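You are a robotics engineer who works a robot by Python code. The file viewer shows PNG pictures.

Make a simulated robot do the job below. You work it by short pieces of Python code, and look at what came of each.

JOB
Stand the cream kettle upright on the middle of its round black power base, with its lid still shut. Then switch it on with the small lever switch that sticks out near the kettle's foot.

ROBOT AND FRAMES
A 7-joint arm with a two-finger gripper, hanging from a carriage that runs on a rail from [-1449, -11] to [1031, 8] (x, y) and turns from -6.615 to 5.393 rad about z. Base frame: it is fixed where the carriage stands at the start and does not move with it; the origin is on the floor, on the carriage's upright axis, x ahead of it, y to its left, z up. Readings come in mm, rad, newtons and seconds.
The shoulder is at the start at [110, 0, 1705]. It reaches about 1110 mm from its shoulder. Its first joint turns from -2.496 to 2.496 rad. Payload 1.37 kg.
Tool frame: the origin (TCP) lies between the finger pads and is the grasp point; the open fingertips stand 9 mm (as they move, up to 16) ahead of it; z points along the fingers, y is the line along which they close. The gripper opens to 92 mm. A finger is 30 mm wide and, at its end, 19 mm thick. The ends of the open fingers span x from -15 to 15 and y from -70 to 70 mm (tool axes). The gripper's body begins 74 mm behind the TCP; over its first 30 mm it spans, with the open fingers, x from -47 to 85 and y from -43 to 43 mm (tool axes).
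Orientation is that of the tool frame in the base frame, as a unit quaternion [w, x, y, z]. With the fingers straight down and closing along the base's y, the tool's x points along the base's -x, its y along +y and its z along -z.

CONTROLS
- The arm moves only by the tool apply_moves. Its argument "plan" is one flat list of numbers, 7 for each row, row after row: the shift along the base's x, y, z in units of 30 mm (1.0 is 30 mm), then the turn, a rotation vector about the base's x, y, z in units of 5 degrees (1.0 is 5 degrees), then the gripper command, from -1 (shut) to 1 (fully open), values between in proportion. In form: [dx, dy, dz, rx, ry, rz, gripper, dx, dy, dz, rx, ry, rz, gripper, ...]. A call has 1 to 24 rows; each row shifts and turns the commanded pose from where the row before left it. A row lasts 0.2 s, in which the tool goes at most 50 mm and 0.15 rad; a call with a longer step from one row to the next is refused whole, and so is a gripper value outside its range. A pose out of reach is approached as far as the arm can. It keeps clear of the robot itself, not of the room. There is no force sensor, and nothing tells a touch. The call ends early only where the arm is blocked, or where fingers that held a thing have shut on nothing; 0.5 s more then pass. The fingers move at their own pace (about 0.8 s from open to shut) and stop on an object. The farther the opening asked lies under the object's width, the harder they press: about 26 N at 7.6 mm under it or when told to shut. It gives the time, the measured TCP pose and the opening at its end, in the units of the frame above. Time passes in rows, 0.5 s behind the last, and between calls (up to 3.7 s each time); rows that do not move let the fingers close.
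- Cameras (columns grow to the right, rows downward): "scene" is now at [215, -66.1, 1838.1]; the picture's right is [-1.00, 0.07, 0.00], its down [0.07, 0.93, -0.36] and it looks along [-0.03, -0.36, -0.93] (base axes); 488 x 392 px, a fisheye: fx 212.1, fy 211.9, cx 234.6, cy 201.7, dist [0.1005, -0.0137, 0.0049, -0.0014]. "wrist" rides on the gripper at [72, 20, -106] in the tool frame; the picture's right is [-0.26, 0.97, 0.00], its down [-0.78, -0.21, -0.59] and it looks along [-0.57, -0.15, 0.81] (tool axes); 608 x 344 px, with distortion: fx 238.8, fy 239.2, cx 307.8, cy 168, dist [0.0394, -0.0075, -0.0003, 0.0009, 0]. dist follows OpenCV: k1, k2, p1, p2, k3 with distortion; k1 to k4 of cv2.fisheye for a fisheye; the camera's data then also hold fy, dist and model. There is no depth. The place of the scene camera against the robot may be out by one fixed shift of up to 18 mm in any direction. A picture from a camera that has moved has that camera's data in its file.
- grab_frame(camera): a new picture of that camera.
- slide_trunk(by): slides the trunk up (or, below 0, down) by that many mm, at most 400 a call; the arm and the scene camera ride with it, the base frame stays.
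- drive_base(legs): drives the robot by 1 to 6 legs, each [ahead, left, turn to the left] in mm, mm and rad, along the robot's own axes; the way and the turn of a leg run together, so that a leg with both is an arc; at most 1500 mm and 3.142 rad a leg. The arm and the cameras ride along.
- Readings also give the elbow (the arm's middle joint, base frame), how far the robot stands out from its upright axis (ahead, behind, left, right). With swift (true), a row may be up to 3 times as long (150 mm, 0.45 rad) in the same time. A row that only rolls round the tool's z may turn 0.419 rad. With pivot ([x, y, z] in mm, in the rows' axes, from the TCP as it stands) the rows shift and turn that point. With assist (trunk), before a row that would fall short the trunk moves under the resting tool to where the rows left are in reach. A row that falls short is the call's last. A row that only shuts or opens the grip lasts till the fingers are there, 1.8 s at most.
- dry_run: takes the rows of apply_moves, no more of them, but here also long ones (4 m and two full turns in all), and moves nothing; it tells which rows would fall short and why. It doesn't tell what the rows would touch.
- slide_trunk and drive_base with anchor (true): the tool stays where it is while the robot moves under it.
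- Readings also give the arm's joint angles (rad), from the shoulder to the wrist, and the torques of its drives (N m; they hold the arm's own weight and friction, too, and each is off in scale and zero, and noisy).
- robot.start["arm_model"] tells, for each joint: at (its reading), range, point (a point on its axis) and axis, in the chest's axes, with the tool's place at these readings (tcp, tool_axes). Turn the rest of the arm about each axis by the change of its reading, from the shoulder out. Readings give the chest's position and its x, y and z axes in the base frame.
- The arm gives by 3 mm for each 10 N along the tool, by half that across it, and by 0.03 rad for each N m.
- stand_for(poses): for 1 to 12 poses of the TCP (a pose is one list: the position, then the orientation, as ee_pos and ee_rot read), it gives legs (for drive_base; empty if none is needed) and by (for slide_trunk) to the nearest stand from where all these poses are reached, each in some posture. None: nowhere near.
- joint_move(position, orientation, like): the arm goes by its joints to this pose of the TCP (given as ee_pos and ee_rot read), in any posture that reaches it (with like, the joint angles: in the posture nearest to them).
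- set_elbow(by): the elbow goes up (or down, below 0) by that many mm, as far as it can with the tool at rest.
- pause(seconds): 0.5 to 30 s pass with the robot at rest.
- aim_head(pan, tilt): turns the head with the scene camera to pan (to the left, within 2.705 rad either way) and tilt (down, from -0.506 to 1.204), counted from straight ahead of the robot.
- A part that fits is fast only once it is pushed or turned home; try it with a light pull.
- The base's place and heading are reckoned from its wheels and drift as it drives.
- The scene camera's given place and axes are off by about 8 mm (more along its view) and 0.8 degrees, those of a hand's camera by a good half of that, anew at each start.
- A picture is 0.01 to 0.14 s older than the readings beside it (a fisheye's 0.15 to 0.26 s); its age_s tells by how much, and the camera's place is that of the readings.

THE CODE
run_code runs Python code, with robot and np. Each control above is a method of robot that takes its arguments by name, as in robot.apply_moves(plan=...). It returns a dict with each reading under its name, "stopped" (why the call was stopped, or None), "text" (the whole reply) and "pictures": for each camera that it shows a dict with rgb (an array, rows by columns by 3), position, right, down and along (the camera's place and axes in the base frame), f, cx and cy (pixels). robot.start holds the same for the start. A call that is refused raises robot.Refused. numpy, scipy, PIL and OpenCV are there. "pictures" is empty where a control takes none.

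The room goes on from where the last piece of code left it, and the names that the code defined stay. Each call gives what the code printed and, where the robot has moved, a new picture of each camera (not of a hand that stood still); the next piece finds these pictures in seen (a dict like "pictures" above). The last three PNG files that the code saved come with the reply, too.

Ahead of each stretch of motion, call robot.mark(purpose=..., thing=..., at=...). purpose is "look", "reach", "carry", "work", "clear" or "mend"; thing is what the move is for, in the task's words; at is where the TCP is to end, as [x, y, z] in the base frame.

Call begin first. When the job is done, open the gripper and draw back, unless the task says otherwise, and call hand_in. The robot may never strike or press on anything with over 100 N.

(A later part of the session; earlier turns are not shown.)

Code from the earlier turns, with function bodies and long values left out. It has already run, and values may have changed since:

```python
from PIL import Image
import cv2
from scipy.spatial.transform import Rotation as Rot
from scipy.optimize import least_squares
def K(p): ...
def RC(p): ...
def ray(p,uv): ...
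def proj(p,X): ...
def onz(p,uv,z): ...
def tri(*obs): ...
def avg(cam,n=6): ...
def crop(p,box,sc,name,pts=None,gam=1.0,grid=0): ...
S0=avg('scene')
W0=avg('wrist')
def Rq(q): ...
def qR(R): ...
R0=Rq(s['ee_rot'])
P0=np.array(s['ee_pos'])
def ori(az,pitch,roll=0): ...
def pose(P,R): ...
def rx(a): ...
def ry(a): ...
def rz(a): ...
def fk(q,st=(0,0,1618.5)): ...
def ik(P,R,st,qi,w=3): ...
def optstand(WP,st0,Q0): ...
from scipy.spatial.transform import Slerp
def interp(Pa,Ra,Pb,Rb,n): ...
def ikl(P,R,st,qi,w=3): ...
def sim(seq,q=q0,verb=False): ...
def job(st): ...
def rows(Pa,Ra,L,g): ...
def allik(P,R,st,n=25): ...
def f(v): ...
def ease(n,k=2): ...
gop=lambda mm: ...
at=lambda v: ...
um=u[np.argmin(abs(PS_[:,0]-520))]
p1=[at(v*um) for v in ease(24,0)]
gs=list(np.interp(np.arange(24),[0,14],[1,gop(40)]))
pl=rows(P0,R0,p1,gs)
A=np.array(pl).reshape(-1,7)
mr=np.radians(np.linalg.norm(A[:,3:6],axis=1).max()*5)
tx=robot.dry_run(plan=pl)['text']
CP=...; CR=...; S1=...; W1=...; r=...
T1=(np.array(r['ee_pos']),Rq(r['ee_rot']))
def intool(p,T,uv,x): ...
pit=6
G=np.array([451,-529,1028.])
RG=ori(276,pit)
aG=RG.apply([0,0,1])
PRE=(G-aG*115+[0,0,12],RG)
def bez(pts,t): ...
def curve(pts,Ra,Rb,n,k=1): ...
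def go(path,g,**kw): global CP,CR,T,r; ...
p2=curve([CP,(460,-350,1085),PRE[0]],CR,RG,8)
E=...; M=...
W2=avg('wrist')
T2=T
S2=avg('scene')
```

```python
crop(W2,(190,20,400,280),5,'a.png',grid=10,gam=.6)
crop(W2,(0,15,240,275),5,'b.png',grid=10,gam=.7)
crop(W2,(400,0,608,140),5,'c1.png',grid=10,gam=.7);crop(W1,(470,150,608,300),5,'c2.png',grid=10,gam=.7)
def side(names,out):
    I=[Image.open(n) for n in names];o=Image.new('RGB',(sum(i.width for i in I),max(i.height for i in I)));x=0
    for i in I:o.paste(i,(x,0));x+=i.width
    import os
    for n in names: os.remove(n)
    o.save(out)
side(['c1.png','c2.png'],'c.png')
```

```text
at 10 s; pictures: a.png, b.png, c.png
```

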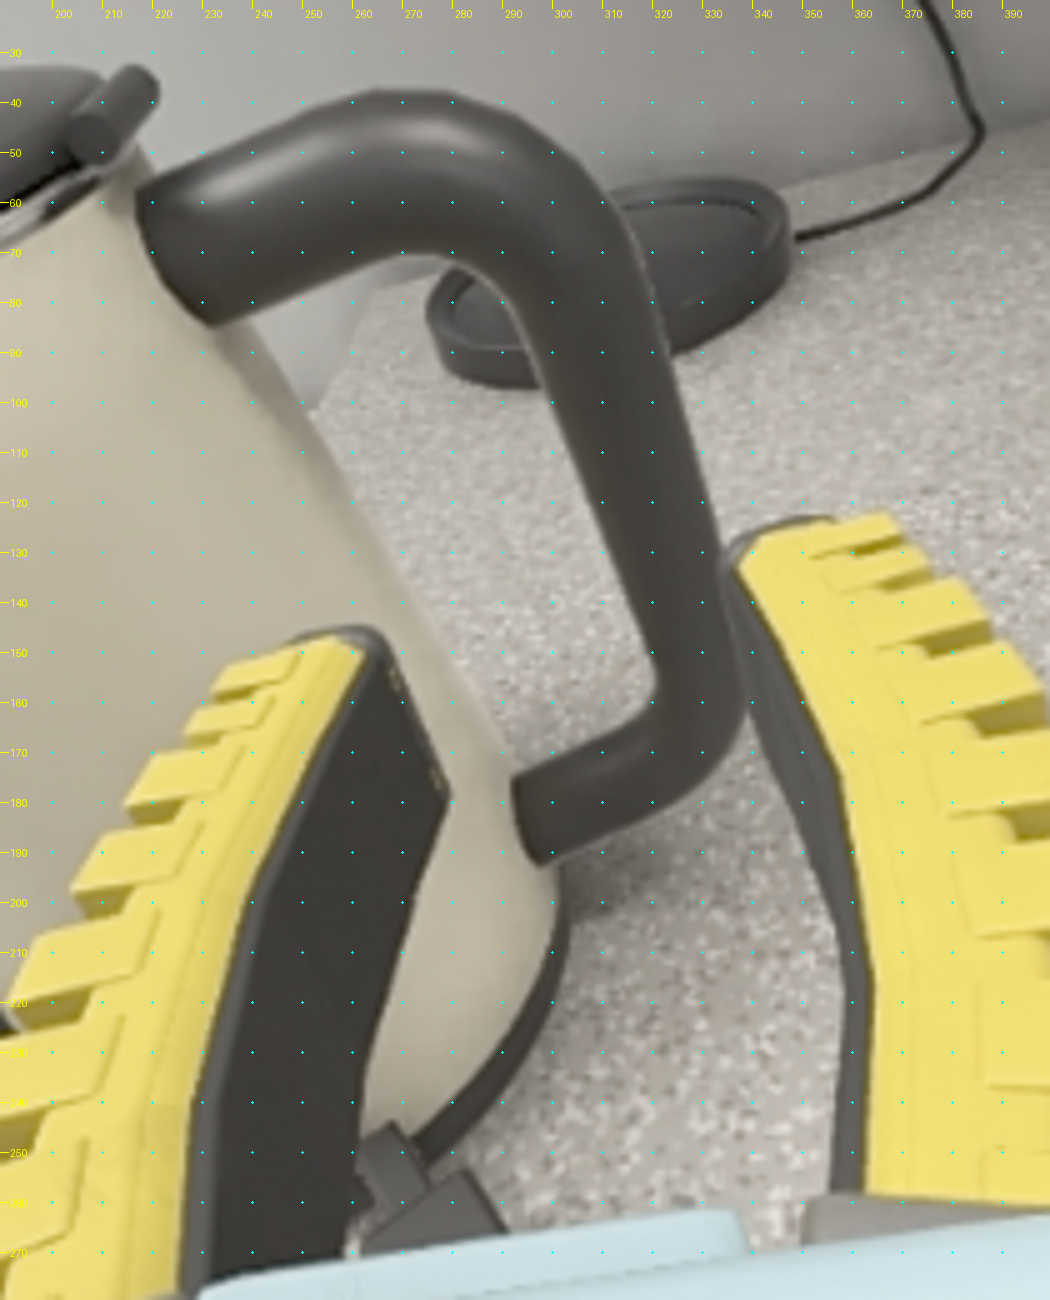

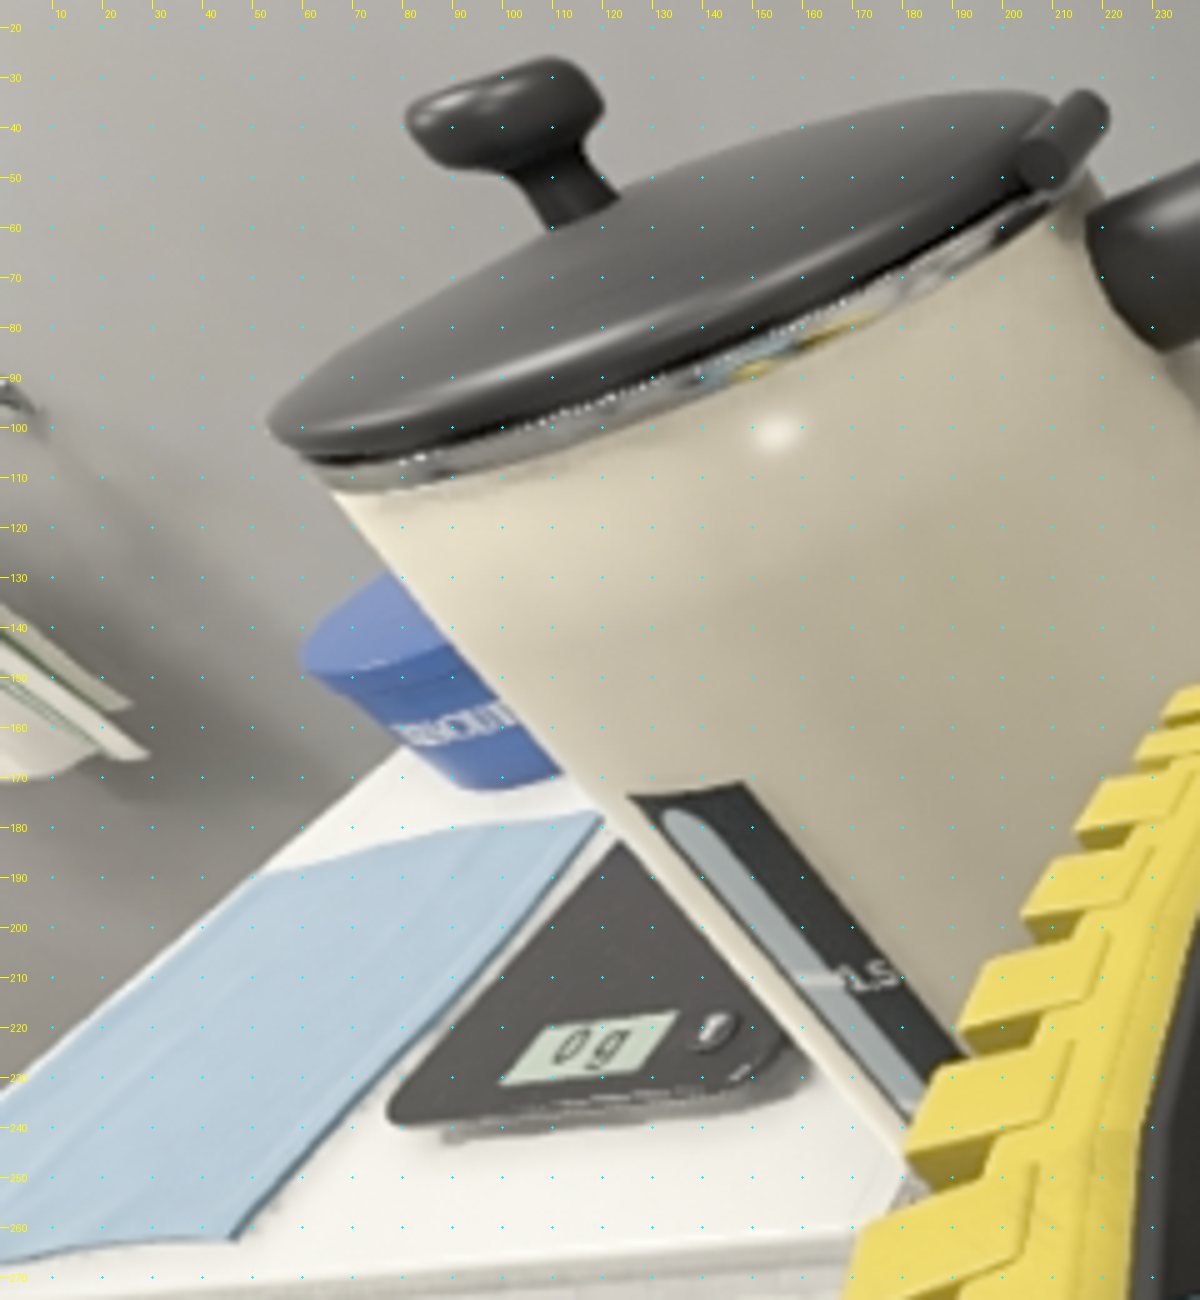

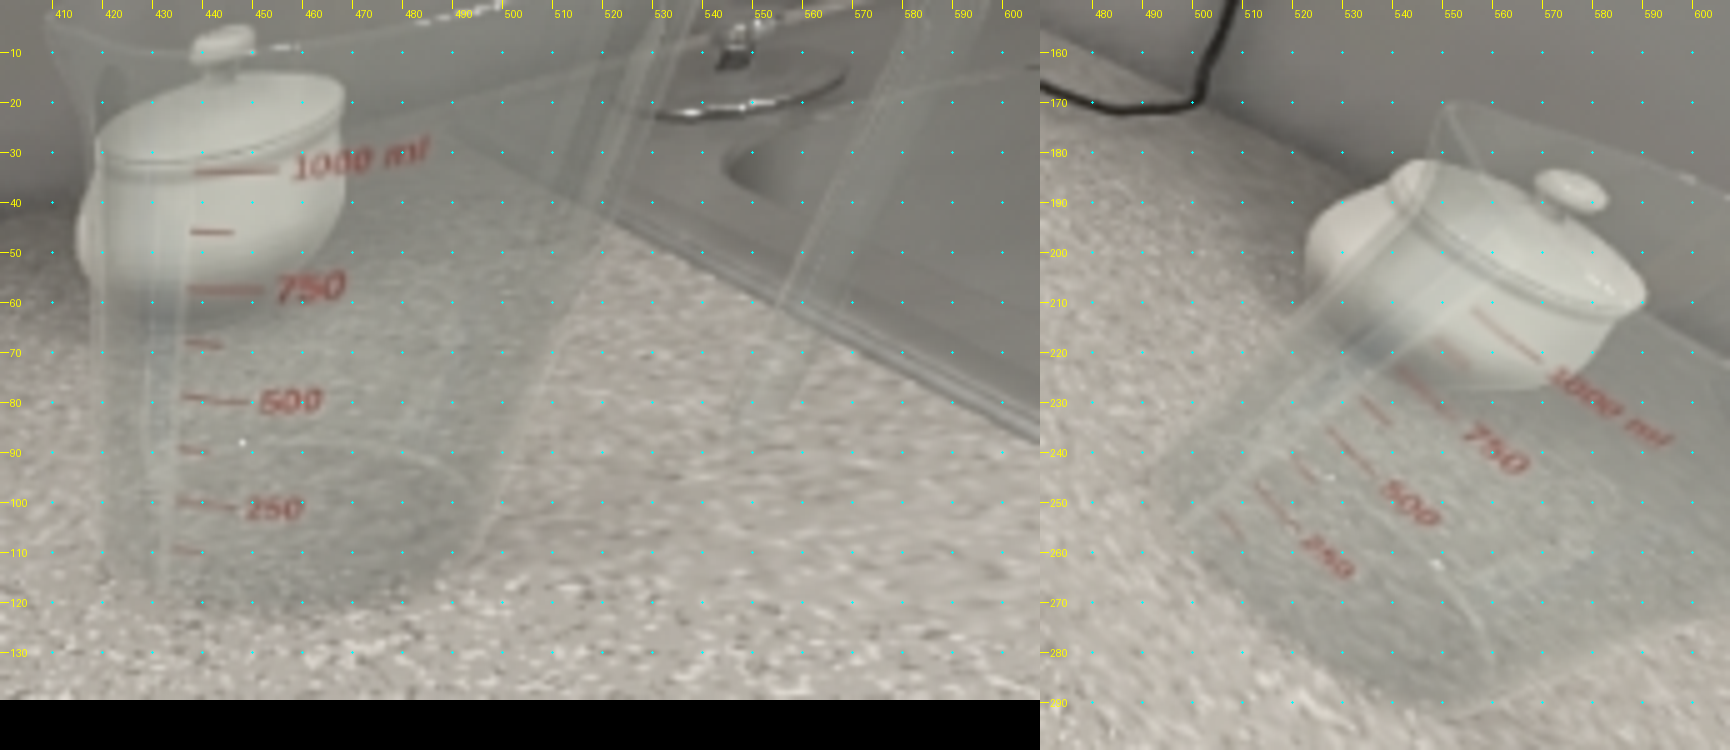

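```python
V=dict(S0=S0,W0=W0,W1=W1,W2=W2)
OBS=[dict(S0=(79.3,142),W0=(62.7,232.5),W1=(260,59)),
dict(S0=(95.8,167.6),W0=(101.5,178),W1=(247,105),W2=(120.5,177)),
dict(S0=(90,201),W0=(168,159),W1=(180.3,125.3),W2=(46.5,262.7)),
dict(S0=(67.8,172.3),W0=(152.7,225),W1=(200.5,77.7),W2=(52,189.5)),
dict(S0=(109.5,189.7),W0=(112,125.5),W1=(233.3,138.2),W2=(117.6,224.2)),
dict(S0=(115,161.6),W0=(52,141.5),W1=(282.3,118.8)),
dict(S0=(135,170),W1=(364.5,75),W2=(100.8,37.5)),
dict(S0=(221,118.8),W1=(575.8,187.7),W2=(444,8.3)),
dict(W1=(560.7,239.4),W2=(461.7,57)),dict(W1=(543.4,250),W2=(457.6,80)),dict(W1=(527,260.8),W2=(454.5,101.4)),
dict(W1=(315,146.3),W2=(124.8,173.5)),dict(W1=(329,156.3),W2=(148.3,170.7)),
dict(W1=(333.7,238),W2=(268,244)),dict(W1=(339.6,251.6),W2=(283,253.6)),
dict(S0=(189.6,123.7),W2=(348.5,67)),dict(S0=(192,85),W1=(543,85)),dict(W1=(415.5,124),W2=(208,47.3))]
def corr(p,c):
    p=dict(p);M=RC(p);p['position']=p['position']+c[:3]@M;M2=Rot.from_rotvec(np.radians(c[3:6])).as_matrix().T@M
    p['right'],p['down'],p['along']=M2;return p
FL=[(257,158),(243,190),(232,220),(227,250)];FR=[(338,142),(350,170),(358,200),(360,230)]
def bundle(V,OBS,extra=None):
    names=list(V);X0=np.array([tri(*[(V[k],uv) for k,uv in o.items()])[0] for o in OBS]);nv=len(names)
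    def cams(v): return {k:corr(corr(V[k],v[:6] if k[0]=='W' else v[6:12]),v[12+6*i:18+6*i]) for i,k in enumerate(names)}
    def f(v):
        C=cams(v);X=v[12+6*nv:].reshape(-1,3);o=[v[:3]/3,v[3:6]/.35,v[6:9]/10,v[9:12]/.6,(v[12:12+6*nv].reshape(-1,6)/[.7,.7,.7,.12,.12,.12]).ravel()]
        for k in names:
            I=[i for i,ob in enumerate(OBS) if k in ob]
            if I:o.append(((proj(C[k],X[I])-[OBS[i][k] for i in I])/.6).ravel())
        w=corr(W1,v[:6]);oo=T1[1].inv().apply(w['position']-T1[0]);d=T1[1].inv().apply(ray(w,FL+FR));Y=oo+d*((15-oo[0])/d[:,0])[:,None]
        o.append([Y[:,1].mean()/.6])
        if extra:o.append(extra(C))
        return np.concatenate(o)
    r=least_squares(f,np.r_[np.zeros(12+6*nv),X0.ravel()],loss='soft_l1',x_scale='jac',max_nfev=60);v=r.x
    print('cost',r.cost,'wrist',v[:6].round(2),'scene',v[6:12].round(2));return cams(v),v[12+6*nv:].reshape(-1,3),v
C,X,vb=bundle(V,OBS);print(X.round(1))
print([{k:float(np.linalg.norm(proj(C[k],x)[0]-uv).round(1)) for k,uv in o.items()} for x,o in zip(X,OBS)])
fp=[[x,y,z] for x in(15,) for y in(-21,21,-41,41) for z in(12,-20,-50)]
crop(S2,(140,150,210,240),12,'a.png',grid=10,pts=proj(C['S0'],T2[1].apply(fp)+T2[0]))
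# counter height by photo-consistency
gx,gy=np.meshgrid(np.arange(330,430,1.),np.arange(-640,-500,1.))
def ortho(p,gx,gy,z):
    uv=proj(p,np.c_[gx.ravel(),gy.ravel(),np.full(gx.size,z)]).astype('float32')
    return cv2.remap(np.asarray(p['rgb'],'float32'),uv[:,0].reshape(gx.shape),uv[:,1].reshape(gx.shape),cv2.INTER_CUBIC)
gx,gy=np.meshgrid(np.arange(700,150,-1.),np.arange(-1100,-350,1.))
Image.fromarray(np.hstack([ortho(C[k],gx,gy,900) for k in('W1','W2','S0')]).clip(0,255).astype('uint8')).save('b.png')
```

```text
cost 9.969198349496295 wrist [ 2.05  0.45 -0.45  0.04  0.08 -0.13] scene [ 6.22 -2.99  5.92 -0.56 -0.15 -1.  ]
[[1092.7 -840.6  942. ]
 [ 998.1 -705.9  847.9]
 [ 991.4 -489.5  844.5]
 [1218.2 -699.   845.7]
 [ 861.9 -545.   861.4]
 [ 863.1 -721.3  861.2]
 [ 579.7 -497.7 1125.9]
 [ 232.2 -853.6  989.6]
 [ 286.7 -615.9 1000.4]
 [ 285.4 -619.9  971.3]
 [ 283.1 -624.4  939.1]
 [ 582.6 -435.  1049.7]
 [ 560.9 -433.8 1049.5]
 [ 516.7 -440.   928.4]
 [ 499.4 -429.7  926.1]
 [ 413.4 -906.7  909. ]
 [ 370.4 -988.4 1114.8]
 [ 502.9 -491.1 1103.6]]
[{'S0': 0.5, 'W0': 0.2, 'W1': 0.4}, {'S0': 0.1, 'W0': 0.5, 'W1': 0.4, 'W2': 0.3}, {'S0': 0.5, 'W0': 0.3, 'W1': 0.2, 'W2': 0.1}, {'S0': 0.4, 'W0': 0.3, 'W1': 1.0, 'W2': 0.8}, {'S0': 0.0, 'W0': 0.2, 'W1': 0.4, 'W2': 0.1}, {'S0': 0.5, 'W0': 0.3, 'W1': 0.4}, {'S0': 0.8, 'W1': 0.3, 'W2': 0.1}, {'S0': 0.2, 'W1': 0.6, 'W2': 0.5}, {'W1': 0.1, 'W2': 0.1}, {'W1': 0.2, 'W2': 0.2}, {'W1': 0.0, 'W2': 0.0}, {'W1': 0.1, 'W2': 0.1}, {'W1': 0.3, 'W2': 0.2}, {'W1': 0.4, 'W2': 0.3}, {'W1': 0.6, 'W2': 0.4}, {'S0': 0.0, 'W2': 0.0}, {'S0': 0.0, 'W1': 0.0}, {'W1': 0.1, 'W2': 0.1}]
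at 10 s; pictures: a.png, b.png
```

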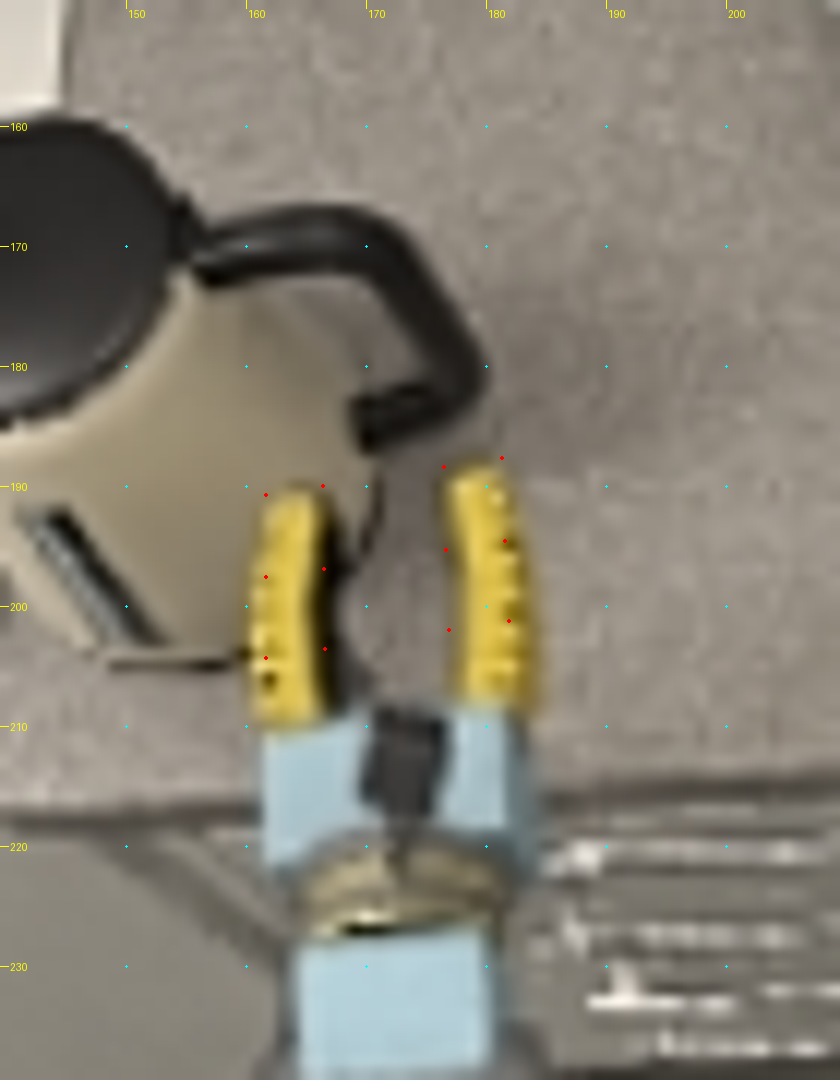

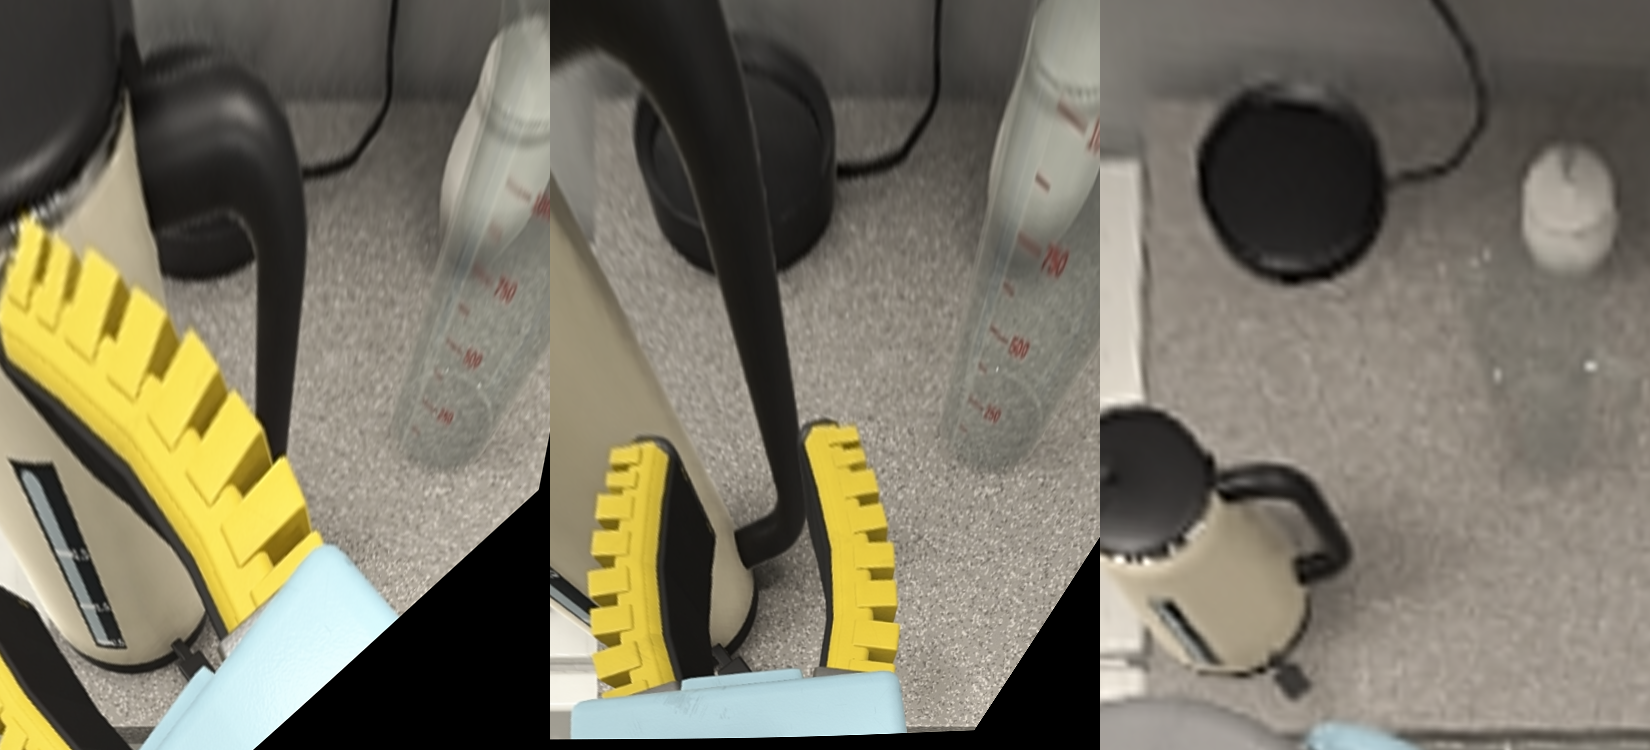

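```python
from scipy.ndimage import gaussian_filter as gf
gx,gy=np.meshgrid(np.arange(290,365,1.),np.arange(-625,-550,1.))
def ncc(a,b):
    a=a.mean(2);b=b.mean(2);a=gf(a,1)-gf(a,5);b=gf(b,1)-gf(b,5);return (a*b).sum()/np.sqrt((a*a).sum()*(b*b).sum())
print([(z,round(float(ncc(ortho(C['W1'],gx,gy,z),ortho(C['W2'],gx,gy,z))),2)) for z in range(894,918,2)])
def circ(P):
    f=lambda v:np.hypot(P[:,0]-v[0],P[:,1]-v[1])-v[2];r=least_squares(f,np.r_[P[:,:2].mean(0),70]);return r.x.round(1),r.fun.std().round(2)
foot=dict(W1=[(279.5,208),(285,221),(297,234),(311,242),(322,245.5),(342,246.3),(356,243)],W2=[(303.3,205),(301,219),(294,233),(284,245),(276,251.5)])
lid=dict(W1=[(322.6,94),(340,109.5),(360,119),(385,125),(405,124.5),(415,116)],W2=[(53,99),(70,105),(100,100.5),(140,89),(180,71)])
for z in(900,904,908): print('foot',z,circ(np.vstack([onz(C[k],uv,z) for k,uv in foot.items()])))
for z in(1095,1098,1101): print('lid',z,circ(np.vstack([onz(C[k],uv,z) for k,uv in lid.items()])))
bar=dict(W2=[(299.3,100),(306.8,120),(315.5,140),(325.5,100),(331.2,120),(320,80)],W1=[(436.2,175),(429,188),(423,198),(457,178),(447.5,192),(433,213)],S0=[(170.5,174),(173.8,179),(176,172.5),(179,177.7)])
def f(v):
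    o=[]
    a=np.array([v[3],v[4],1]);a/=np.linalg.norm(a)
    for k,uv in bar.items():
        d=ray(C[k],uv);n=np.cross(d,a);n/=np.linalg.norm(n,axis=1)[:,None];o.append((abs(n@(np.array([v[0],v[1],1030])-C[k]['position']))-v[2])*(.3 if k[0]=='S' else 1))
    return np.r_[np.concatenate(o),v[4]*10]
rr=least_squares(f,[449,-515,11,0,0]);print('bar',rr.x.round(3),rr.fun.round(1))
```

```text
[(894, 0.52), (896, 0.61), (898, 0.69), (900, 0.77), (902, 0.84), (904, 0.89), (906, 0.91), (908, 0.91), (910, 0.89), (912, 0.85), (914, 0.8), (916, 0.73)]
foot 900 (array([ 570. , -504.9,   78.7]), np.float64(1.08))
foot 904 (array([ 568.7, -502.2,   78.6]), np.float64(0.86))
foot 908 (array([ 567.3, -499.4,   78.4]), np.float64(0.67))
lid 1095 (array([ 588.3, -540.5,   82.4]), np.float64(6.24))
lid 1098 (array([ 578. , -520.7,   71.6]), np.float64(4.62))
lid 1101 (array([ 567.6, -502.3,   62.4]), np.float64(4.53))
bar [ 444.561 -512.994   10.212    0.072   -0.031] [ 0.9  1.1  0.2  0.5  0.1  1.1 -0.1 -1.  -1.1 -0.8 -0.6 -0.7  0.1  0.2  0.8  0.5 -0.3]
at 10 s; pictures: none, as the robot has not moved
```

```python
from scipy.ndimage import map_coordinates as mc
def snap(p,pts,rad=2.5):
    g=gf(np.asarray(p['rgb'],float).mean(2),.6);gy_,gx_=np.gradient(g);Gy,Gx=np.gradient(gf(g,1.2));out=[]
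    for u,v in pts:
        n=np.array([mc(Gx,[[v],[u]],order=1)[0],mc(Gy,[[v],[u]],order=1)[0]]);n/=np.linalg.norm(n)
        t=np.arange(-rad,rad,.05);c=[v+t*n[1],u+t*n[0]];m=mc(gx_,c,order=3)*n[0]+mc(gy_,c,order=3)*n[1];k=t[m.argmax()];out.append((u+k*n[0],v+k*n[1]))
    return np.array(out)
bar={k:snap(C[k],uv) for k,uv in bar.items()};print(bar)
rr=least_squares(f,[449,-515,11,0,0]);print('bar',rr.x.round(3),rr.fun.round(1))
foot={k:snap(C[k],uv,1.5) for k,uv in foot.items()}
for z in(904,906,908,910): print('foot',z,circ(np.vstack([onz(C[k],uv,z) for k,uv in foot.items()])))
from PIL import ImageDraw
def planeview(p,O,e1,e2,r1,r2,sc=4,gam=.6,grid=10):
    a,b=np.meshgrid(np.arange(r1[0],r1[1],1/sc),np.arange(r2[1],r2[0],-1/sc))
    uv=proj(p,np.array(O)+np.outer(a.ravel(),e1)+np.outer(b.ravel(),e2)).astype('float32')
    im=cv2.remap(np.asarray(p['rgb'],'float32'),uv[:,0].reshape(a.shape),uv[:,1].reshape(a.shape),cv2.INTER_CUBIC)
    im=Image.fromarray(((im.clip(0,255)/255)**gam*255).astype('uint8'));d=ImageDraw.Draw(im)
    for x in range(r1[0],r1[1],grid):
        d.text(((x-r1[0])*sc,0),str(x),fill=(255,0,0))
        for y in range(r2[0],r2[1],grid):
            X_,Y_=(x-r1[0])*sc,(r2[1]-y)*sc;d.ellipse([X_-1,Y_-1,X_+1,Y_+1],fill=(0,255,255))
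            if x==r1[0]: d.text((2,Y_-5),str(y),fill=(255,0,0))
    return np.array(im)
KC=np.array([567,-500,0.]);ha=np.radians(185.5);eh=np.array([np.cos(ha),np.sin(ha),0])
Image.fromarray(np.hstack([planeview(C[k],KC,eh,[0,0,1],(30,160),(900,1130)) for k in('W1','W2','S0')])).save('a.png')
```

```text
{'W2': array([[299.25805636, 100.02721638],
       [306.97960644, 119.91201406],
       [314.9860091 , 140.19573799],
       [325.98169748,  99.86595696],
       [331.5828201 , 119.88403116],
       [319.94695976,  80.19283862]]), 'W1': array([[435.28710943, 174.48122182],
       [427.3340697 , 186.98650297],
       [420.90411845, 197.86854451],
       [458.84603081, 179.19673315],
       [448.70335945, 192.89550323],
       [433.32221316, 213.23702043]]), 'S0': array([[170.77529037, 173.78386298],
       [174.09794069, 178.96490948],
       [175.8325775 , 172.60940615],
       [179.        , 177.7       ]])}
bar [ 444.783 -514.356   11.087    0.056    0.016] [ 0.3  0.1 -0.1  0.1 -0.2 -0.1  0.2  0.1 -0.4  0.2  0.2 -0.2 -0.5 -0.2  0.2 -0.   0.2]
foot 904 (array([ 568.2, -501.8,   78.3]), np.float64(0.68))
foot 906 (array([ 567.5, -500.5,   78.3]), np.float64(0.56))
foot 908 (array([ 566.8, -499.1,   78.2]), np.float64(0.44))
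foot 910 (array([ 566.2, -497.8,   78.1]), np.float64(0.34))
at 10 s; pictures: a.png
```

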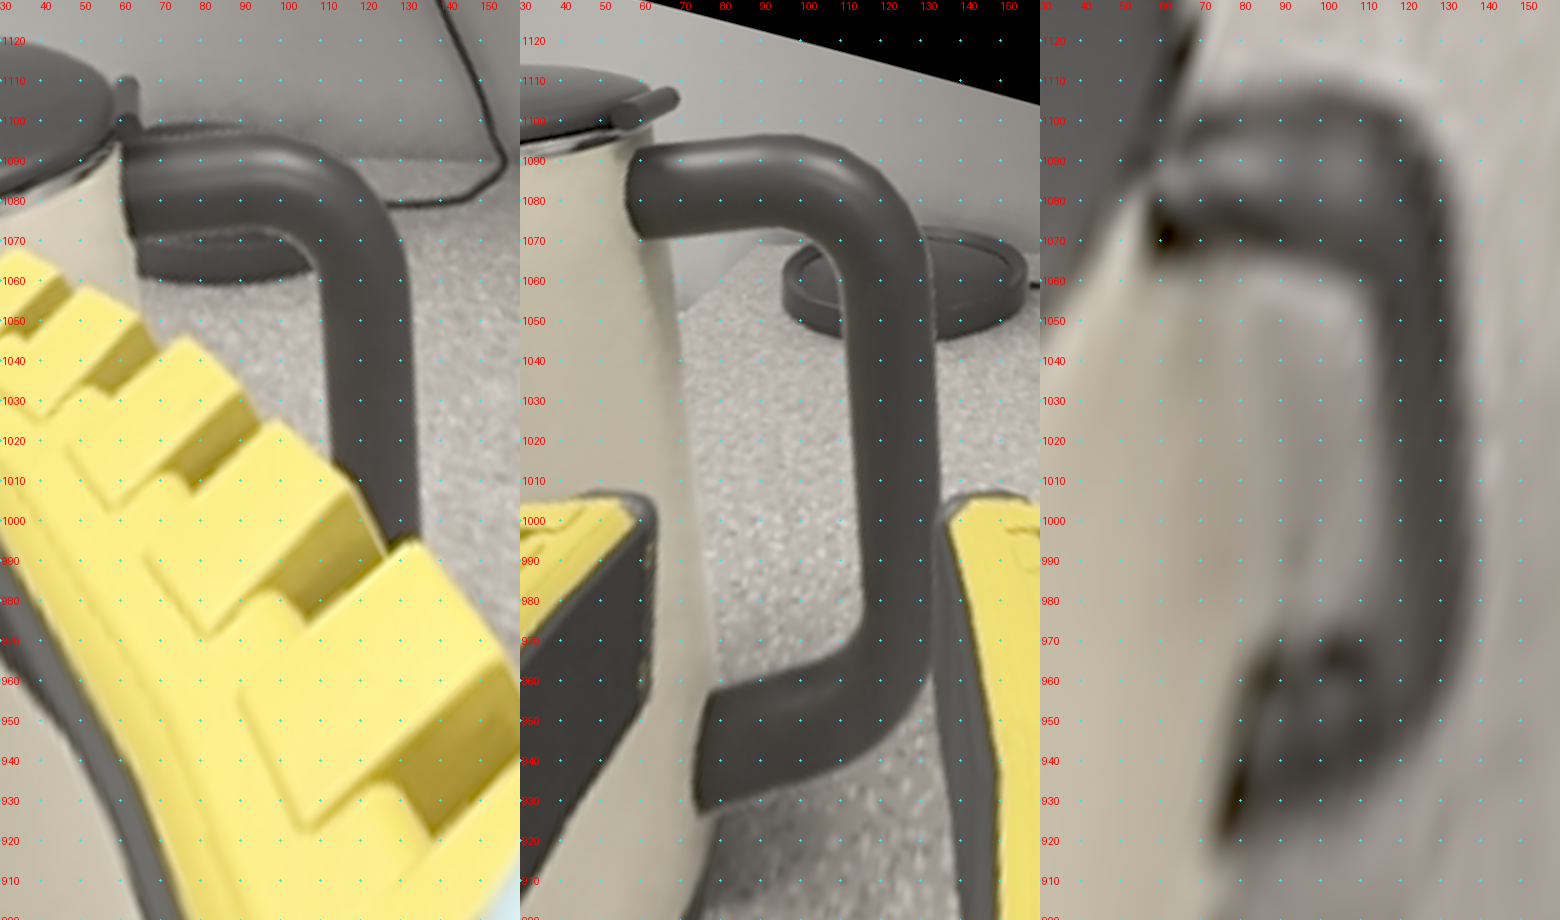

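```python
qn=np.array(r['joint angles'])
G=np.array([445.4,-514,1042.]);RG=ori(275.5,4)
WP=[PRE,(G,RG),(G+[0,0,55],RG),((435,-650,1097),ori(262,4)),((397,-861,1097),ori(245.5,4)),((397,-861,1058),ori(245.5,4)),((430,-785,1060),ori(245.5,4)),((505,-800,950),ori(270,40))]
for bx,hd,cz in[(400,-1.4,1618.5),(330,-1.4,1590),(300,-1.2,1618.5),(300,0,1618.5),(480,-1.5,1618.5)]:
    st=(bx,hd,cz)
    for bp in([(bx*t,0,1618.5) for t in(.25,.5,.75,1)]+[(bx,hd*t,1618.5) for t in(.25,.5,.75,1)]+[st],[(0,hd*t,1618.5) for t in(.25,.5,.75,1)]+[(bx*t,hd,1618.5) for t in(.25,.5,.75,1)]+[st]):
        E,M=sim([(*PRE,b) for b in bp]+job(st),qn);print(st,E.round().astype(int),'\n',(M*100).round().astype(int))
def ring(c,R,z,n=72): a=np.linspace(0,2*np.pi,n,endpoint=False);return np.c_[c[0]+R*np.cos(a),c[1]+R*np.sin(a),np.full(n,z)]
bb=dict(W2=[(279,93),(285,96),(293,97.2),(327,90),(336,86),(344,80)],W1=[(405,154),(415,160),(427,164.5),(436,166.6)],S0=[(163,135),(171,138.3),(180,136),(187,129.5)])
bt=dict(W2=[(275,81),(279,75),(318,57),(330,55.2),(340,55.8),(346,60)],S0=[(158.3,125),(161,118),(167,113.7),(185,115)])
bb={k:snap(C[k],v,1.2) for k,v in bb.items()};bt={k:snap(C[k],v,1.2) for k,v in bt.items()}
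def rres(p,uv,c,R,z):
    Q=proj(p,ring(c,R,z,360));o=[]
    for u in uv:
        i=np.linalg.norm(Q-u,axis=1).argmin();t=Q[(i+1)%360]-Q[i-1];t/=np.linalg.norm(t);d=u-Q[i];o.append(d[0]*t[1]-d[1]*t[0])
    return np.array(o)
def fb(v): return np.concatenate([rres(C[k],uv,v,v[2],906.5) for k,uv in bb.items()]+[rres(C[k],uv,v,v[2]-1,v[3]) for k,uv in bt.items()])
rb=least_squares(fb,[508,-910,92,932],diff_step=1e-4);print(rb.x.round(1),rb.fun.round(1))
```

```text
(400, -1.4, 1618.5) [ 0  0  0  0  0  0  0  0  0  0  0  0  0  0  0  0  0  0  0  0  1  7 13 20  4  0  0  0  0  0] 
 [ 73  69  73  77  72  67  66  73  73  69  65  60  61  65  69  63  61  65  77  85 100 100 100 100 100  91  82  77  79  90]
(400, -1.4, 1618.5) [ 0  0  0  0  0  0  0  0  0  0  0  0  0  0  0  0  0  0  0  0  1  7 13 20  4  0  0  0  0  0] 
 [ 82  79  83  84  82  77  72  74  72  70  68  66  65  64  69  64  60  59  70  85 100 100 100 100 100  91  82  77  79  90]
(330, -1.4, 1590) [0 0 0 0 0 0 0 0 0 0 0 0 0 0 0 0 0 0 0 0 0 0 2 8 0 0 0 0 0 0] 
 [ 76  67  71  74  69  65  72  79  81  76  70  64  64  68  72  67  65  76  88  91  93  97 100 100  95  85  77  78  79  86]
(330, -1.4, 1590) [0 0 0 0 0 0 0 0 0 0 0 0 0 0 0 0 0 0 0 0 0 0 0 0 0 0 0 0 0 0] 
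 [82 79 83 84 81 81 72 71 73 67 65 65 64 69 74 68 62 55 53 55 65 68 71 76 70 66 64 52 54 70]
(300, -1.2, 1618.5) [ 0  0  0  0  0  0  0  0  0  0  0  0  0  0  0  0  0  0  0  0 20 26 32 38 22  8  0  0  0  8] 
 [ 77  67  70  73  69  64  70  76  76  70  65  60  60  61  64  64  70  78  86  79 100 100 100 100 100 100  95  91  93 100]
(300, -1.2, 1618.5) [ 0  0  0  0  0  0  0  0  0  0  0  0  0  0  0  0  0  0  0  0 20 26 32 38 22  8  0  0  0  8] 
 [ 82  81  81  83  82  81  72  70  70  66  66  65  64  62  65  60  62  74  84  79 100 100 100 100 100 100  95  91  93 100]
(300, 0, 1618.5) [ 0  0  0  0  0  0  0  0  0  0  0  0  0  0  0  0  0  0  0  0 44 50 57 63 47 32 18 13 18 38] 
 [77 67 70 73 72 71 70 70 70 70 72 73 70 67 69 66 56 58 67 82 84 84 85 85 85 85 85 82 77 59]
(300, 0, 1618.5) [ 0  0  0  0  0  0  0  0  0  0  0  0  0  0  0  0  0  0  0  0 44 50 57 63 47 32 18 13 18 38] 
 [82 81 81 81 73 74 76 77 75 73 71 72 70 70 71 67 57 58 67 82 84 84 85 85 85 85 85 82 77 59]
(480, -1.5, 1618.5) [ 0  0  0  0  0  0  0  0  0  0  0  0  0  0  0  0  0  0  0  0  0  4 11 17  0  0  0  0  0  0] 
 [ 69  70  75  83  75  70  64  65  65  63  59  55  60  64  69  64  58  50  62  84  98 100 100 100 100  88  79  79  82  89]
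(480, -1.5, 1618.5) [0 0 0 0 0 0 0 0 0 0 0 0 0 0 0 0 0 0 0 0 0 0 0 0 0 0 0 0 0 0] 
 [82 80 84 85 82 74 71 77 75 71 69 66 65 64 68 64 60 57 55 62 73 77 81 85 78 74 71 59 74 73]
[ 504.1 -897.8   90.9  925.3] [ 0.   0.1 -0.2 -0.2 -0.1 -0.  -0.2 -0.3 -0.4 -0.2  0.8  0.3  0.2  0.  -0.  -0.1 -0.1  0.2  0.2  0.4  0.3 -0.1 -0.5 -0.8]
at 10 s; pictures: none, as the robot has not moved
```

```python
WP=[PRE,(G,RG),(G+[0,0,55],RG),((435,-650,1097),ori(262,4)),((393,-848,1097),ori(245.5,4)),((393,-848,1055),ori(245.5,4)),((426,-772,1060),ori(245.5,4)),((502,-788,950),ori(270,40))]
for bx,hd,cz in[(300,0,1450),(350,0,1420),(250,0,1400),(350,-.5,1500),(350,-1.4,1540),(500,-1.45,1618)]:
    st=(bx,hd,cz)
    bp=[(0,hd*t,1618.5) for t in(.25,.5,.75,1)]+[(bx*t,hd,1618.5) for t in(.25,.5,.75,1)]+[(bx,hd,(cz+1618)/2),st]
    E,M=sim([(*PRE,b) for b in bp]+job(st),qn);print(st,E.round().astype(int),'\n',(M*100).round().astype(int))
st=(300,0,1450);bp=[(300*t,0,1618.5) for t in(.25,.5,.75,1)]+[st]
_=sim([(*PRE,b) for b in bp]+job(st),qn,True)
```

```text
(300, 0, 1450) [0 0 0 0 0 0 0 0 0 0 0 0 0 0 0 0 0 0 0 0 0 0 0 0 0 0 0 0 0 0 0] 
 [ 82  81  81  81  73  74  76  77  81  99  93  91  91  94  97 100  98  96  92  86  77  63  60  58  62  57  59  60  69  76  83]
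(350, 0, 1420) [ 0  0  0  0  0  0  0  0  0 13  1  0  0  1  6 12 11  9  0  0  0  0  0  0  0  0  0  0  0  0  0] 
 [ 82  81  81  81  73  75  77  79  84 100 100 100  98 100 100 100 100 100 100  94  84  71  68  65  62  66  68  69  81  86  89]
(250, 0, 1400) [ 0  0  0  0  0  0  0  0  0 21  5  0  0  0  0  1  0  0  0  6 42 84 85 86 87 79 71 64 51 43 39] 
 [ 82  81  81  81  75  73  74  76  84 100 100  96  90  93  97 100  91  81  85 100 100 100 100 100 100 100 100 100 100 100 100]
(350, -0.5, 1500) [0 0 0 0 0 0 0 0 0 0 0 0 0 0 0 0 0 0 0 0 0 0 0 0 0 0 0 0 0 0 0] 
 [82 82 82 82 80 65 69 74 77 91 87 82 79 82 86 90 91 91 89 85 79 68 65 61 61 62 64 64 79 90 89]
(350, -1.4, 1540) [0 0 0 0 0 0 0 0 0 0 0 0 0 0 0 0 0 0 0 0 0 0 0 0 0 0 0 0 0 0 0] 
 [82 79 83 84 81 80 72 71 74 84 81 77 73 78 82 86 82 75 72 70 66 62 60 59 60 58 58 58 67 81 86]
(500, -1.45, 1618) [0 0 0 0 0 0 0 0 0 0 0 0 0 0 0 0 0 0 0 0 0 0 0 0 0 0 0 0 0 1 0] 
 [82 79 84 84 82 74 71 78 75 74 70 67 65 64 63 67 63 59 52 57 62 72 76 81 85 78 74 71 58 94 99]
[ 439. -415. 1052.] [  75.     0.  1618.5] [ 1.79 -0.19 -0.48  0.34  1.87 -0.19  0.14] 0.0 [[239.0, 97.0, 1379.0], [408.0, 21.0, 1206.0], [409.0, -79.0, 1126.0]]
[ 439. -415. 1052.] [ 150.     0.  1618.5] [ 1.63 -0.17 -0.37  0.4   1.92 -0.14  0.43] 0.0 [[291.0, 97.0, 1372.0], [425.0, 39.0, 1174.0], [415.0, -74.0, 1114.0]]
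[ 439. -415. 1052.] [ 225.     0.  1618.5] [ 1.59 -0.17 -0.21  0.44  2.01 -0.1   0.7 ] 0.0 [[351.0, 98.0, 1368.0], [428.0, 50.0, 1145.0], [416.0, -72.0, 1104.0]]
[ 439. -415. 1052.] [ 300.     0.  1618.5] [ 1.67 -0.17 -0.04  0.45  2.09 -0.09  0.94] 0.0 [[422.0, 98.0, 1367.0], [432.0, 53.0, 1132.0], [418.0, -71.0, 1099.0]]
[ 439. -415. 1052.] [ 300    0 1450] [ 1.63 -0.2   0.41  0.64  2.69  0.19  1.1 ] 0.4 [[390.0, 116.0, 1213.0], [296.0, 27.0, 1050.0], [370.0, -77.0, 1070.0]]
[ 441. -448. 1049.] [ 300    0 1450] [ 1.51 -0.17  0.42  0.61  2.64  0.21  1.19] 0.2 [[376.0, 98.0, 1205.0], [288.0, -13.0, 1047.0], [368.0, -112.0, 1065.0]]
[ 443. -481. 1045.] [ 300    0 1450] [ 1.41 -0.15  0.42  0.59  2.62  0.21  1.26] 0.2 [[369.0, 79.0, 1199.0], [285.0, -48.0, 1044.0], [369.0, -145.0, 1060.0]]
[ 445. -514. 1042.] [ 300    0 1450] [ 1.32 -0.12  0.41  0.56  2.6   0.21  1.3 ] 0.1 [[366.0, 61.0, 1194.0], [288.0, -81.0, 1041.0], [372.0, -178.0, 1054.0]]
[ 445. -514. 1060.] [ 300    0 1450] [ 1.37 -0.12  0.45  0.57  2.68  0.23  1.28] 0.2 [[367.0, 61.0, 1194.0], [282.0, -86.0, 1054.0], [369.0, -179.0, 1071.0]]
[ 445. -514. 1079.] [ 300    0 1450] [ 1.43 -0.11  0.47  0.59  2.77  0.24  1.22] 0.3 [[370.0, 59.0, 1194.0], [280.0, -89.0, 1064.0], [368.0, -180.0, 1086.0]]
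[ 445. -514. 1097.] [ 300    0 1450] [ 1.48 -0.1   0.48  0.61  2.86  0.25  1.16] 0.4 [[373.0, 56.0, 1193.0], [279.0, -92.0, 1072.0], [368.0, -180.0, 1100.0]]
[ 442. -559. 1097.] [ 300    0 1450] [ 1.34 -0.07  0.42  0.57  2.82  0.27  1.1 ] 0.2 [[374.0, 32.0, 1186.0], [303.0, -133.0, 1059.0], [388.0, -222.0, 1096.0]]
[ 438. -605. 1097.] [ 300    0 1450] [ 1.26 -0.02  0.33  0.53  2.75  0.28  1.  ] 0.1 [[385.0, 6.0, 1181.0], [339.0, -170.0, 1045.0], [413.0, -265.0, 1091.0]]
[ 435. -650. 1097.] [ 300    0 1450] [1.23 0.03 0.23 0.48 2.63 0.27 0.9 ] 0.1 [[401.0, -21.0, 1180.0], [383.0, -206.0, 1037.0], [441.0, -309.0, 1088.0]]
[ 421. -716. 1097.] [ 300    0 1450] [1.26 0.1  0.14 0.41 2.46 0.24 0.88] 0.0 [[420.0, -62.0, 1186.0], [427.0, -262.0, 1045.0], [466.0, -376.0, 1091.0]]
[ 407. -782. 1097.] [ 300    0 1450] [1.27 0.18 0.11 0.31 2.21 0.21 1.08] 0.0 [[435.0, -104.0, 1203.0], [454.0, -324.0, 1072.0], [483.0, -446.0, 1101.0]]
[ 393. -848. 1097.] [ 300    0 1450] [1.22 0.29 0.12 0.17 1.81 0.2  1.52] 0.2 [[456.0, -152.0, 1238.0], [478.0, -393.0, 1123.0], [499.0, -520.0, 1119.0]]
[ 393. -848. 1083.] [ 300    0 1450] [1.22 0.29 0.12 0.15 1.71 0.19 1.63] 0.0 [[457.0, -154.0, 1240.0], [480.0, -394.0, 1120.0], [500.0, -521.0, 1109.0]]
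[ 393. -848. 1069.] [ 300    0 1450] [1.23 0.29 0.11 0.13 1.61 0.19 1.74] 0.0 [[457.0, -156.0, 1242.0], [481.0, -395.0, 1119.0], [500.0, -521.0, 1099.0]]
[ 393. -848. 1055.] [ 300    0 1450] [1.25 0.3  0.1  0.11 1.49 0.19 1.86] 0.1 [[457.0, -159.0, 1245.0], [482.0, -397.0, 1118.0], [500.0, -522.0, 1090.0]]
[ 404. -823. 1057.] [ 300    0 1450] [1.31 0.26 0.04 0.18 1.64 0.21 1.61] 0.1 [[444.0, -141.0, 1226.0], [483.0, -369.0, 1092.0], [508.0, -495.0, 1082.0]]
[ 415. -797. 1058.] [ 300    0 1450] [ 1.35  0.22 -0.    0.23  1.7   0.22  1.45] 0.0 [[438.0, -125.0, 1215.0], [488.0, -343.0, 1075.0], [517.0, -469.0, 1077.0]]
[ 426. -772. 1060.] [ 300    0 1450] [ 1.37  0.19 -0.04  0.27  1.73  0.23  1.34] 0.0 [[435.0, -111.0, 1206.0], [497.0, -319.0, 1062.0], [527.0, -444.0, 1073.0]]
[ 451. -777. 1023.] [ 300    0 1450] [ 1.62  0.19 -0.21  0.27  1.98  0.2   0.82] 0.1 [[419.0, -110.0, 1206.0], [504.0, -320.0, 1077.0], [521.0, -446.0, 1092.0]]
[ 477. -783.  987.] [ 300    0 1450] [ 1.87  0.2  -0.35  0.23  2.19  0.2   0.41] 0.1 [[399.0, -116.0, 1211.0], [497.0, -336.0, 1105.0], [510.0, -464.0, 1115.0]]
[ 502. -788.  950.] [ 300    0 1450] [ 2.03  0.25 -0.4   0.15  2.37  0.23  0.28] 0.1 [[372.0, -137.0, 1229.0], [467.0, -372.0, 1139.0], [489.0, -499.0, 1135.0]]
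at 10 s; pictures: none, as the robot has not moved
```

```python
robot.mark(purpose='reach',thing='cream kettle',at=[float(v) for v in G])
hd=-1.5;d=rz(hd).T@np.array([480,480*.00766,0])
r=robot.drive_base(legs=[[0,0,hd],[float(d[0]),float(d[1]),0]],anchor=True);print(r['text'])
if not r['stopped']:
    r=robot.slide_trunk(by=-60,anchor=True);print(r['text'])
    r=robot.aim_head(pan=-0.07,tilt=1.1);print(r['text'])
T=(np.array(r['ee_pos']),Rq(r['ee_rot']))
W3=avg('wrist');T3=T;S3=avg('scene');crop(S3,(150,90,330,300),5,'a.png',grid=10,gam=.7)
```

```text
t: 31.3
ee_pos: [434.6, -413.0, 1051.5]
ee_rot: [0.448, 0.551, -0.497, 0.498]
opening: 40.4
joint angles: [1.194, -0.218, 0.082, 0.475, 1.759, -0.37, 1.25]
joint torques: [0.6, 1.46, -0.67, 4.8, 2.49, -0.52, 0.03]
elbow: [570.5, -18.6, 1149.4]
trunk travel left (down, up): [-537.0, 44.0]
robot x, y, heading: [474.4, 6.5, -1.435]
stands out: [428.0, 140.0, 237.0, 152.0]
chest position: [474.5, 4.5, 1619.9]
chest axes: [[0.1281, -0.9918, -0.0001], [0.9918, 0.1281, -0.0001], [0.0001, 0.0, 1.0]]
head pan, tilt: [-1.646, 1.201]
t: 32.8
ee_pos: [434.9, -412.9, 1051.9]
ee_rot: [0.448, 0.551, -0.497, 0.498]
opening: 40.4
joint angles: [1.199, -0.243, 0.147, 0.541, 1.765, -0.335, 1.456]
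joint torques: [0.66, 1.55, -0.12, 6.09, 2.49, 0.01, -0.12]
elbow: [564.1, -2.1, 1116.6]
trunk travel left (down, up): [-477.0, 104.0]
robot x, y, heading: [474.4, 6.5, -1.435]
stands out: [428.0, 140.0, 247.0, 145.0]
chest position: [474.5, 3.2, 1561.2]
chest axes: [[0.1281, -0.9918, 0.0], [0.9918, 0.1281, 0.0], [0.0, 0.0, 1.0]]
head pan, tilt: [-1.646, 1.201]
t: 34.9
ee_pos: [434.9, -412.9, 1051.7]
ee_rot: [0.449, 0.551, -0.497, 0.498]
opening: 40.4
joint angles: [1.199, -0.243, 0.145, 0.541, 1.766, -0.335, 1.452]
joint torques: [0.66, 1.39, -0.15, 5.06, 2.35, -0.25, -0.07]
elbow: [563.3, -1.8, 1110.9]
trunk travel left (down, up): [-477.0, 104.0]
robot x, y, heading: [474.4, 6.5, -1.435]
stands out: [428.0, 140.0, 247.0, 145.0]
chest position: [474.5, 3.2, 1561.2]
chest axes: [[0.1281, -0.9918, 0.0], [0.9918, 0.1281, 0.0], [0.0, 0.0, 1.0]]
head pan, tilt: [-0.07, 1.101]
at 35 s; pictures: scene, wrist, a.png
```

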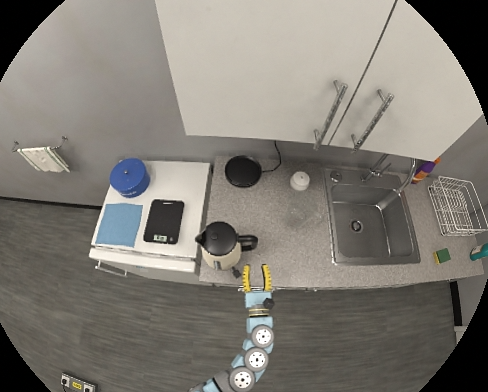

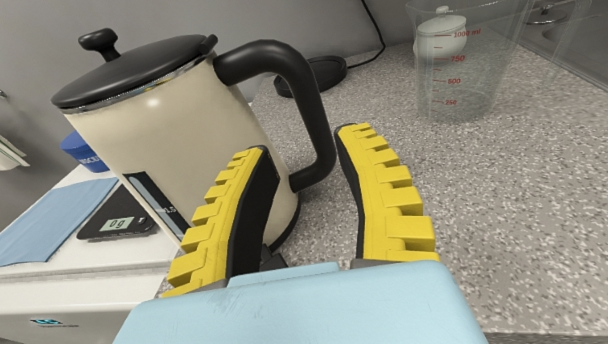

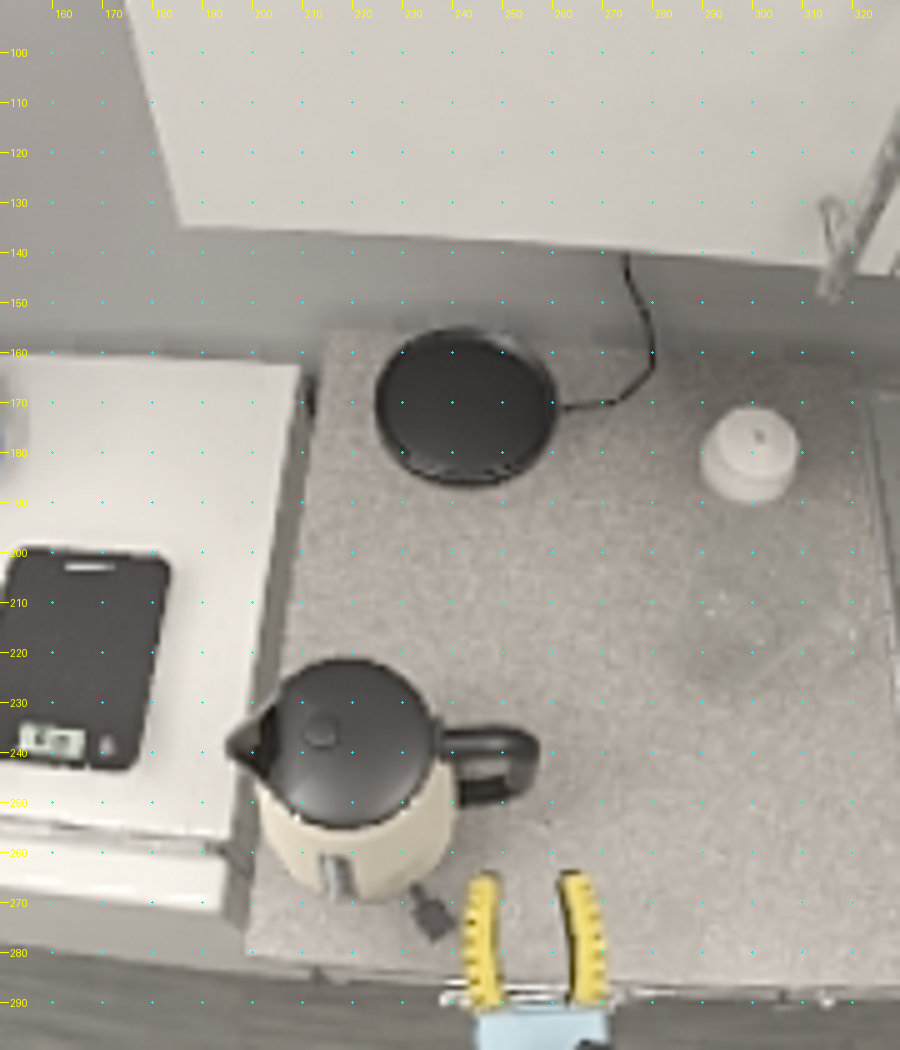

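```python
def g8(p): return np.asarray(p['rgb'],float).mean(2).clip(0,255).astype('uint8')
def lk(a,b,uv,w=17):
    o,st,e=cv2.calcOpticalFlowPyrLK(g8(a),g8(b),np.array(uv,'float32').reshape(-1,1,2),None,winSize=(w,w),maxLevel=2);return o.reshape(-1,2)
cu=[(u,v) for u in range(460,600,25) for v in range(140,310,30)]+[(370,95),(395,90),(400,115),(420,140),(315,235),(335,240),(280,120)]
uv2=cu+[o['W2'] for o in OBS if 'W2' in o];X2=np.vstack([onz(C['W2'],cu,906.5),[x for x,o in zip(X,OBS) if 'W2' in o]])
uv3=lk(W2,W3,uv2);w3=corr(W3,vb[:6]);piv=np.array([445,-514,1040.])
def mv(v,P): return Rot.from_rotvec(np.radians(v[3:6])).apply(np.array(P,float)-piv)+piv+v[:3]
rd=least_squares(lambda v:np.r_[((proj(w3,mv(v,X2))-uv3)/.3).ravel(),v[2]/.7,v[3:5]/.12],np.zeros(6),loss='cauchy');DR=rd.x;print(DR.round(2),np.median(abs(rd.fun))*.3)
print('bar',mv(DR,[445.4,-514.2,1042]),'kettle',mv(DR,[567,-500,906]),'base',mv(DR,[504,-898,906]))
s3=corr(S3,vb[6:12])
barpts=[[444.8+.056*(z-1030)+dx,-514.4,z] for z in range(980,1061,10) for dx in(-11,11)]
crop(w3,(190,20,400,280),4,'a.png',gam=.6,pts=proj(w3,mv(DR,np.vstack([barpts,ring((567,-500),78,906),ring((504,-898),91,925)]))))
crop(s3,(190,140,290,300),7,'b.png',gam=.6,pts=proj(s3,np.vstack([mv(DR,np.vstack([barpts,ring((567,-500),60,1102),ring((504,-898),91,925)])),T[1].apply(fp)+T[0]])))
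print('cabinet corner',tri((C['S0'],(96,91)),(s3,(185.5,134.8))))
```

```text
[-0.15 -0.91 -0.41 -0.12 -0.09  0.02] 0.07580531320266459
bar [ 445.24742817 -515.10725841 1041.58692191] kettle [ 567.05887843 -501.15376235  905.75073184] base [ 504.17647248 -899.17169327  906.47852982]
cabinet corner (array([ 646.7, -659.4, 1404.2]), [0.6, 0.8])
at 35 s; pictures: a.png, b.png
```

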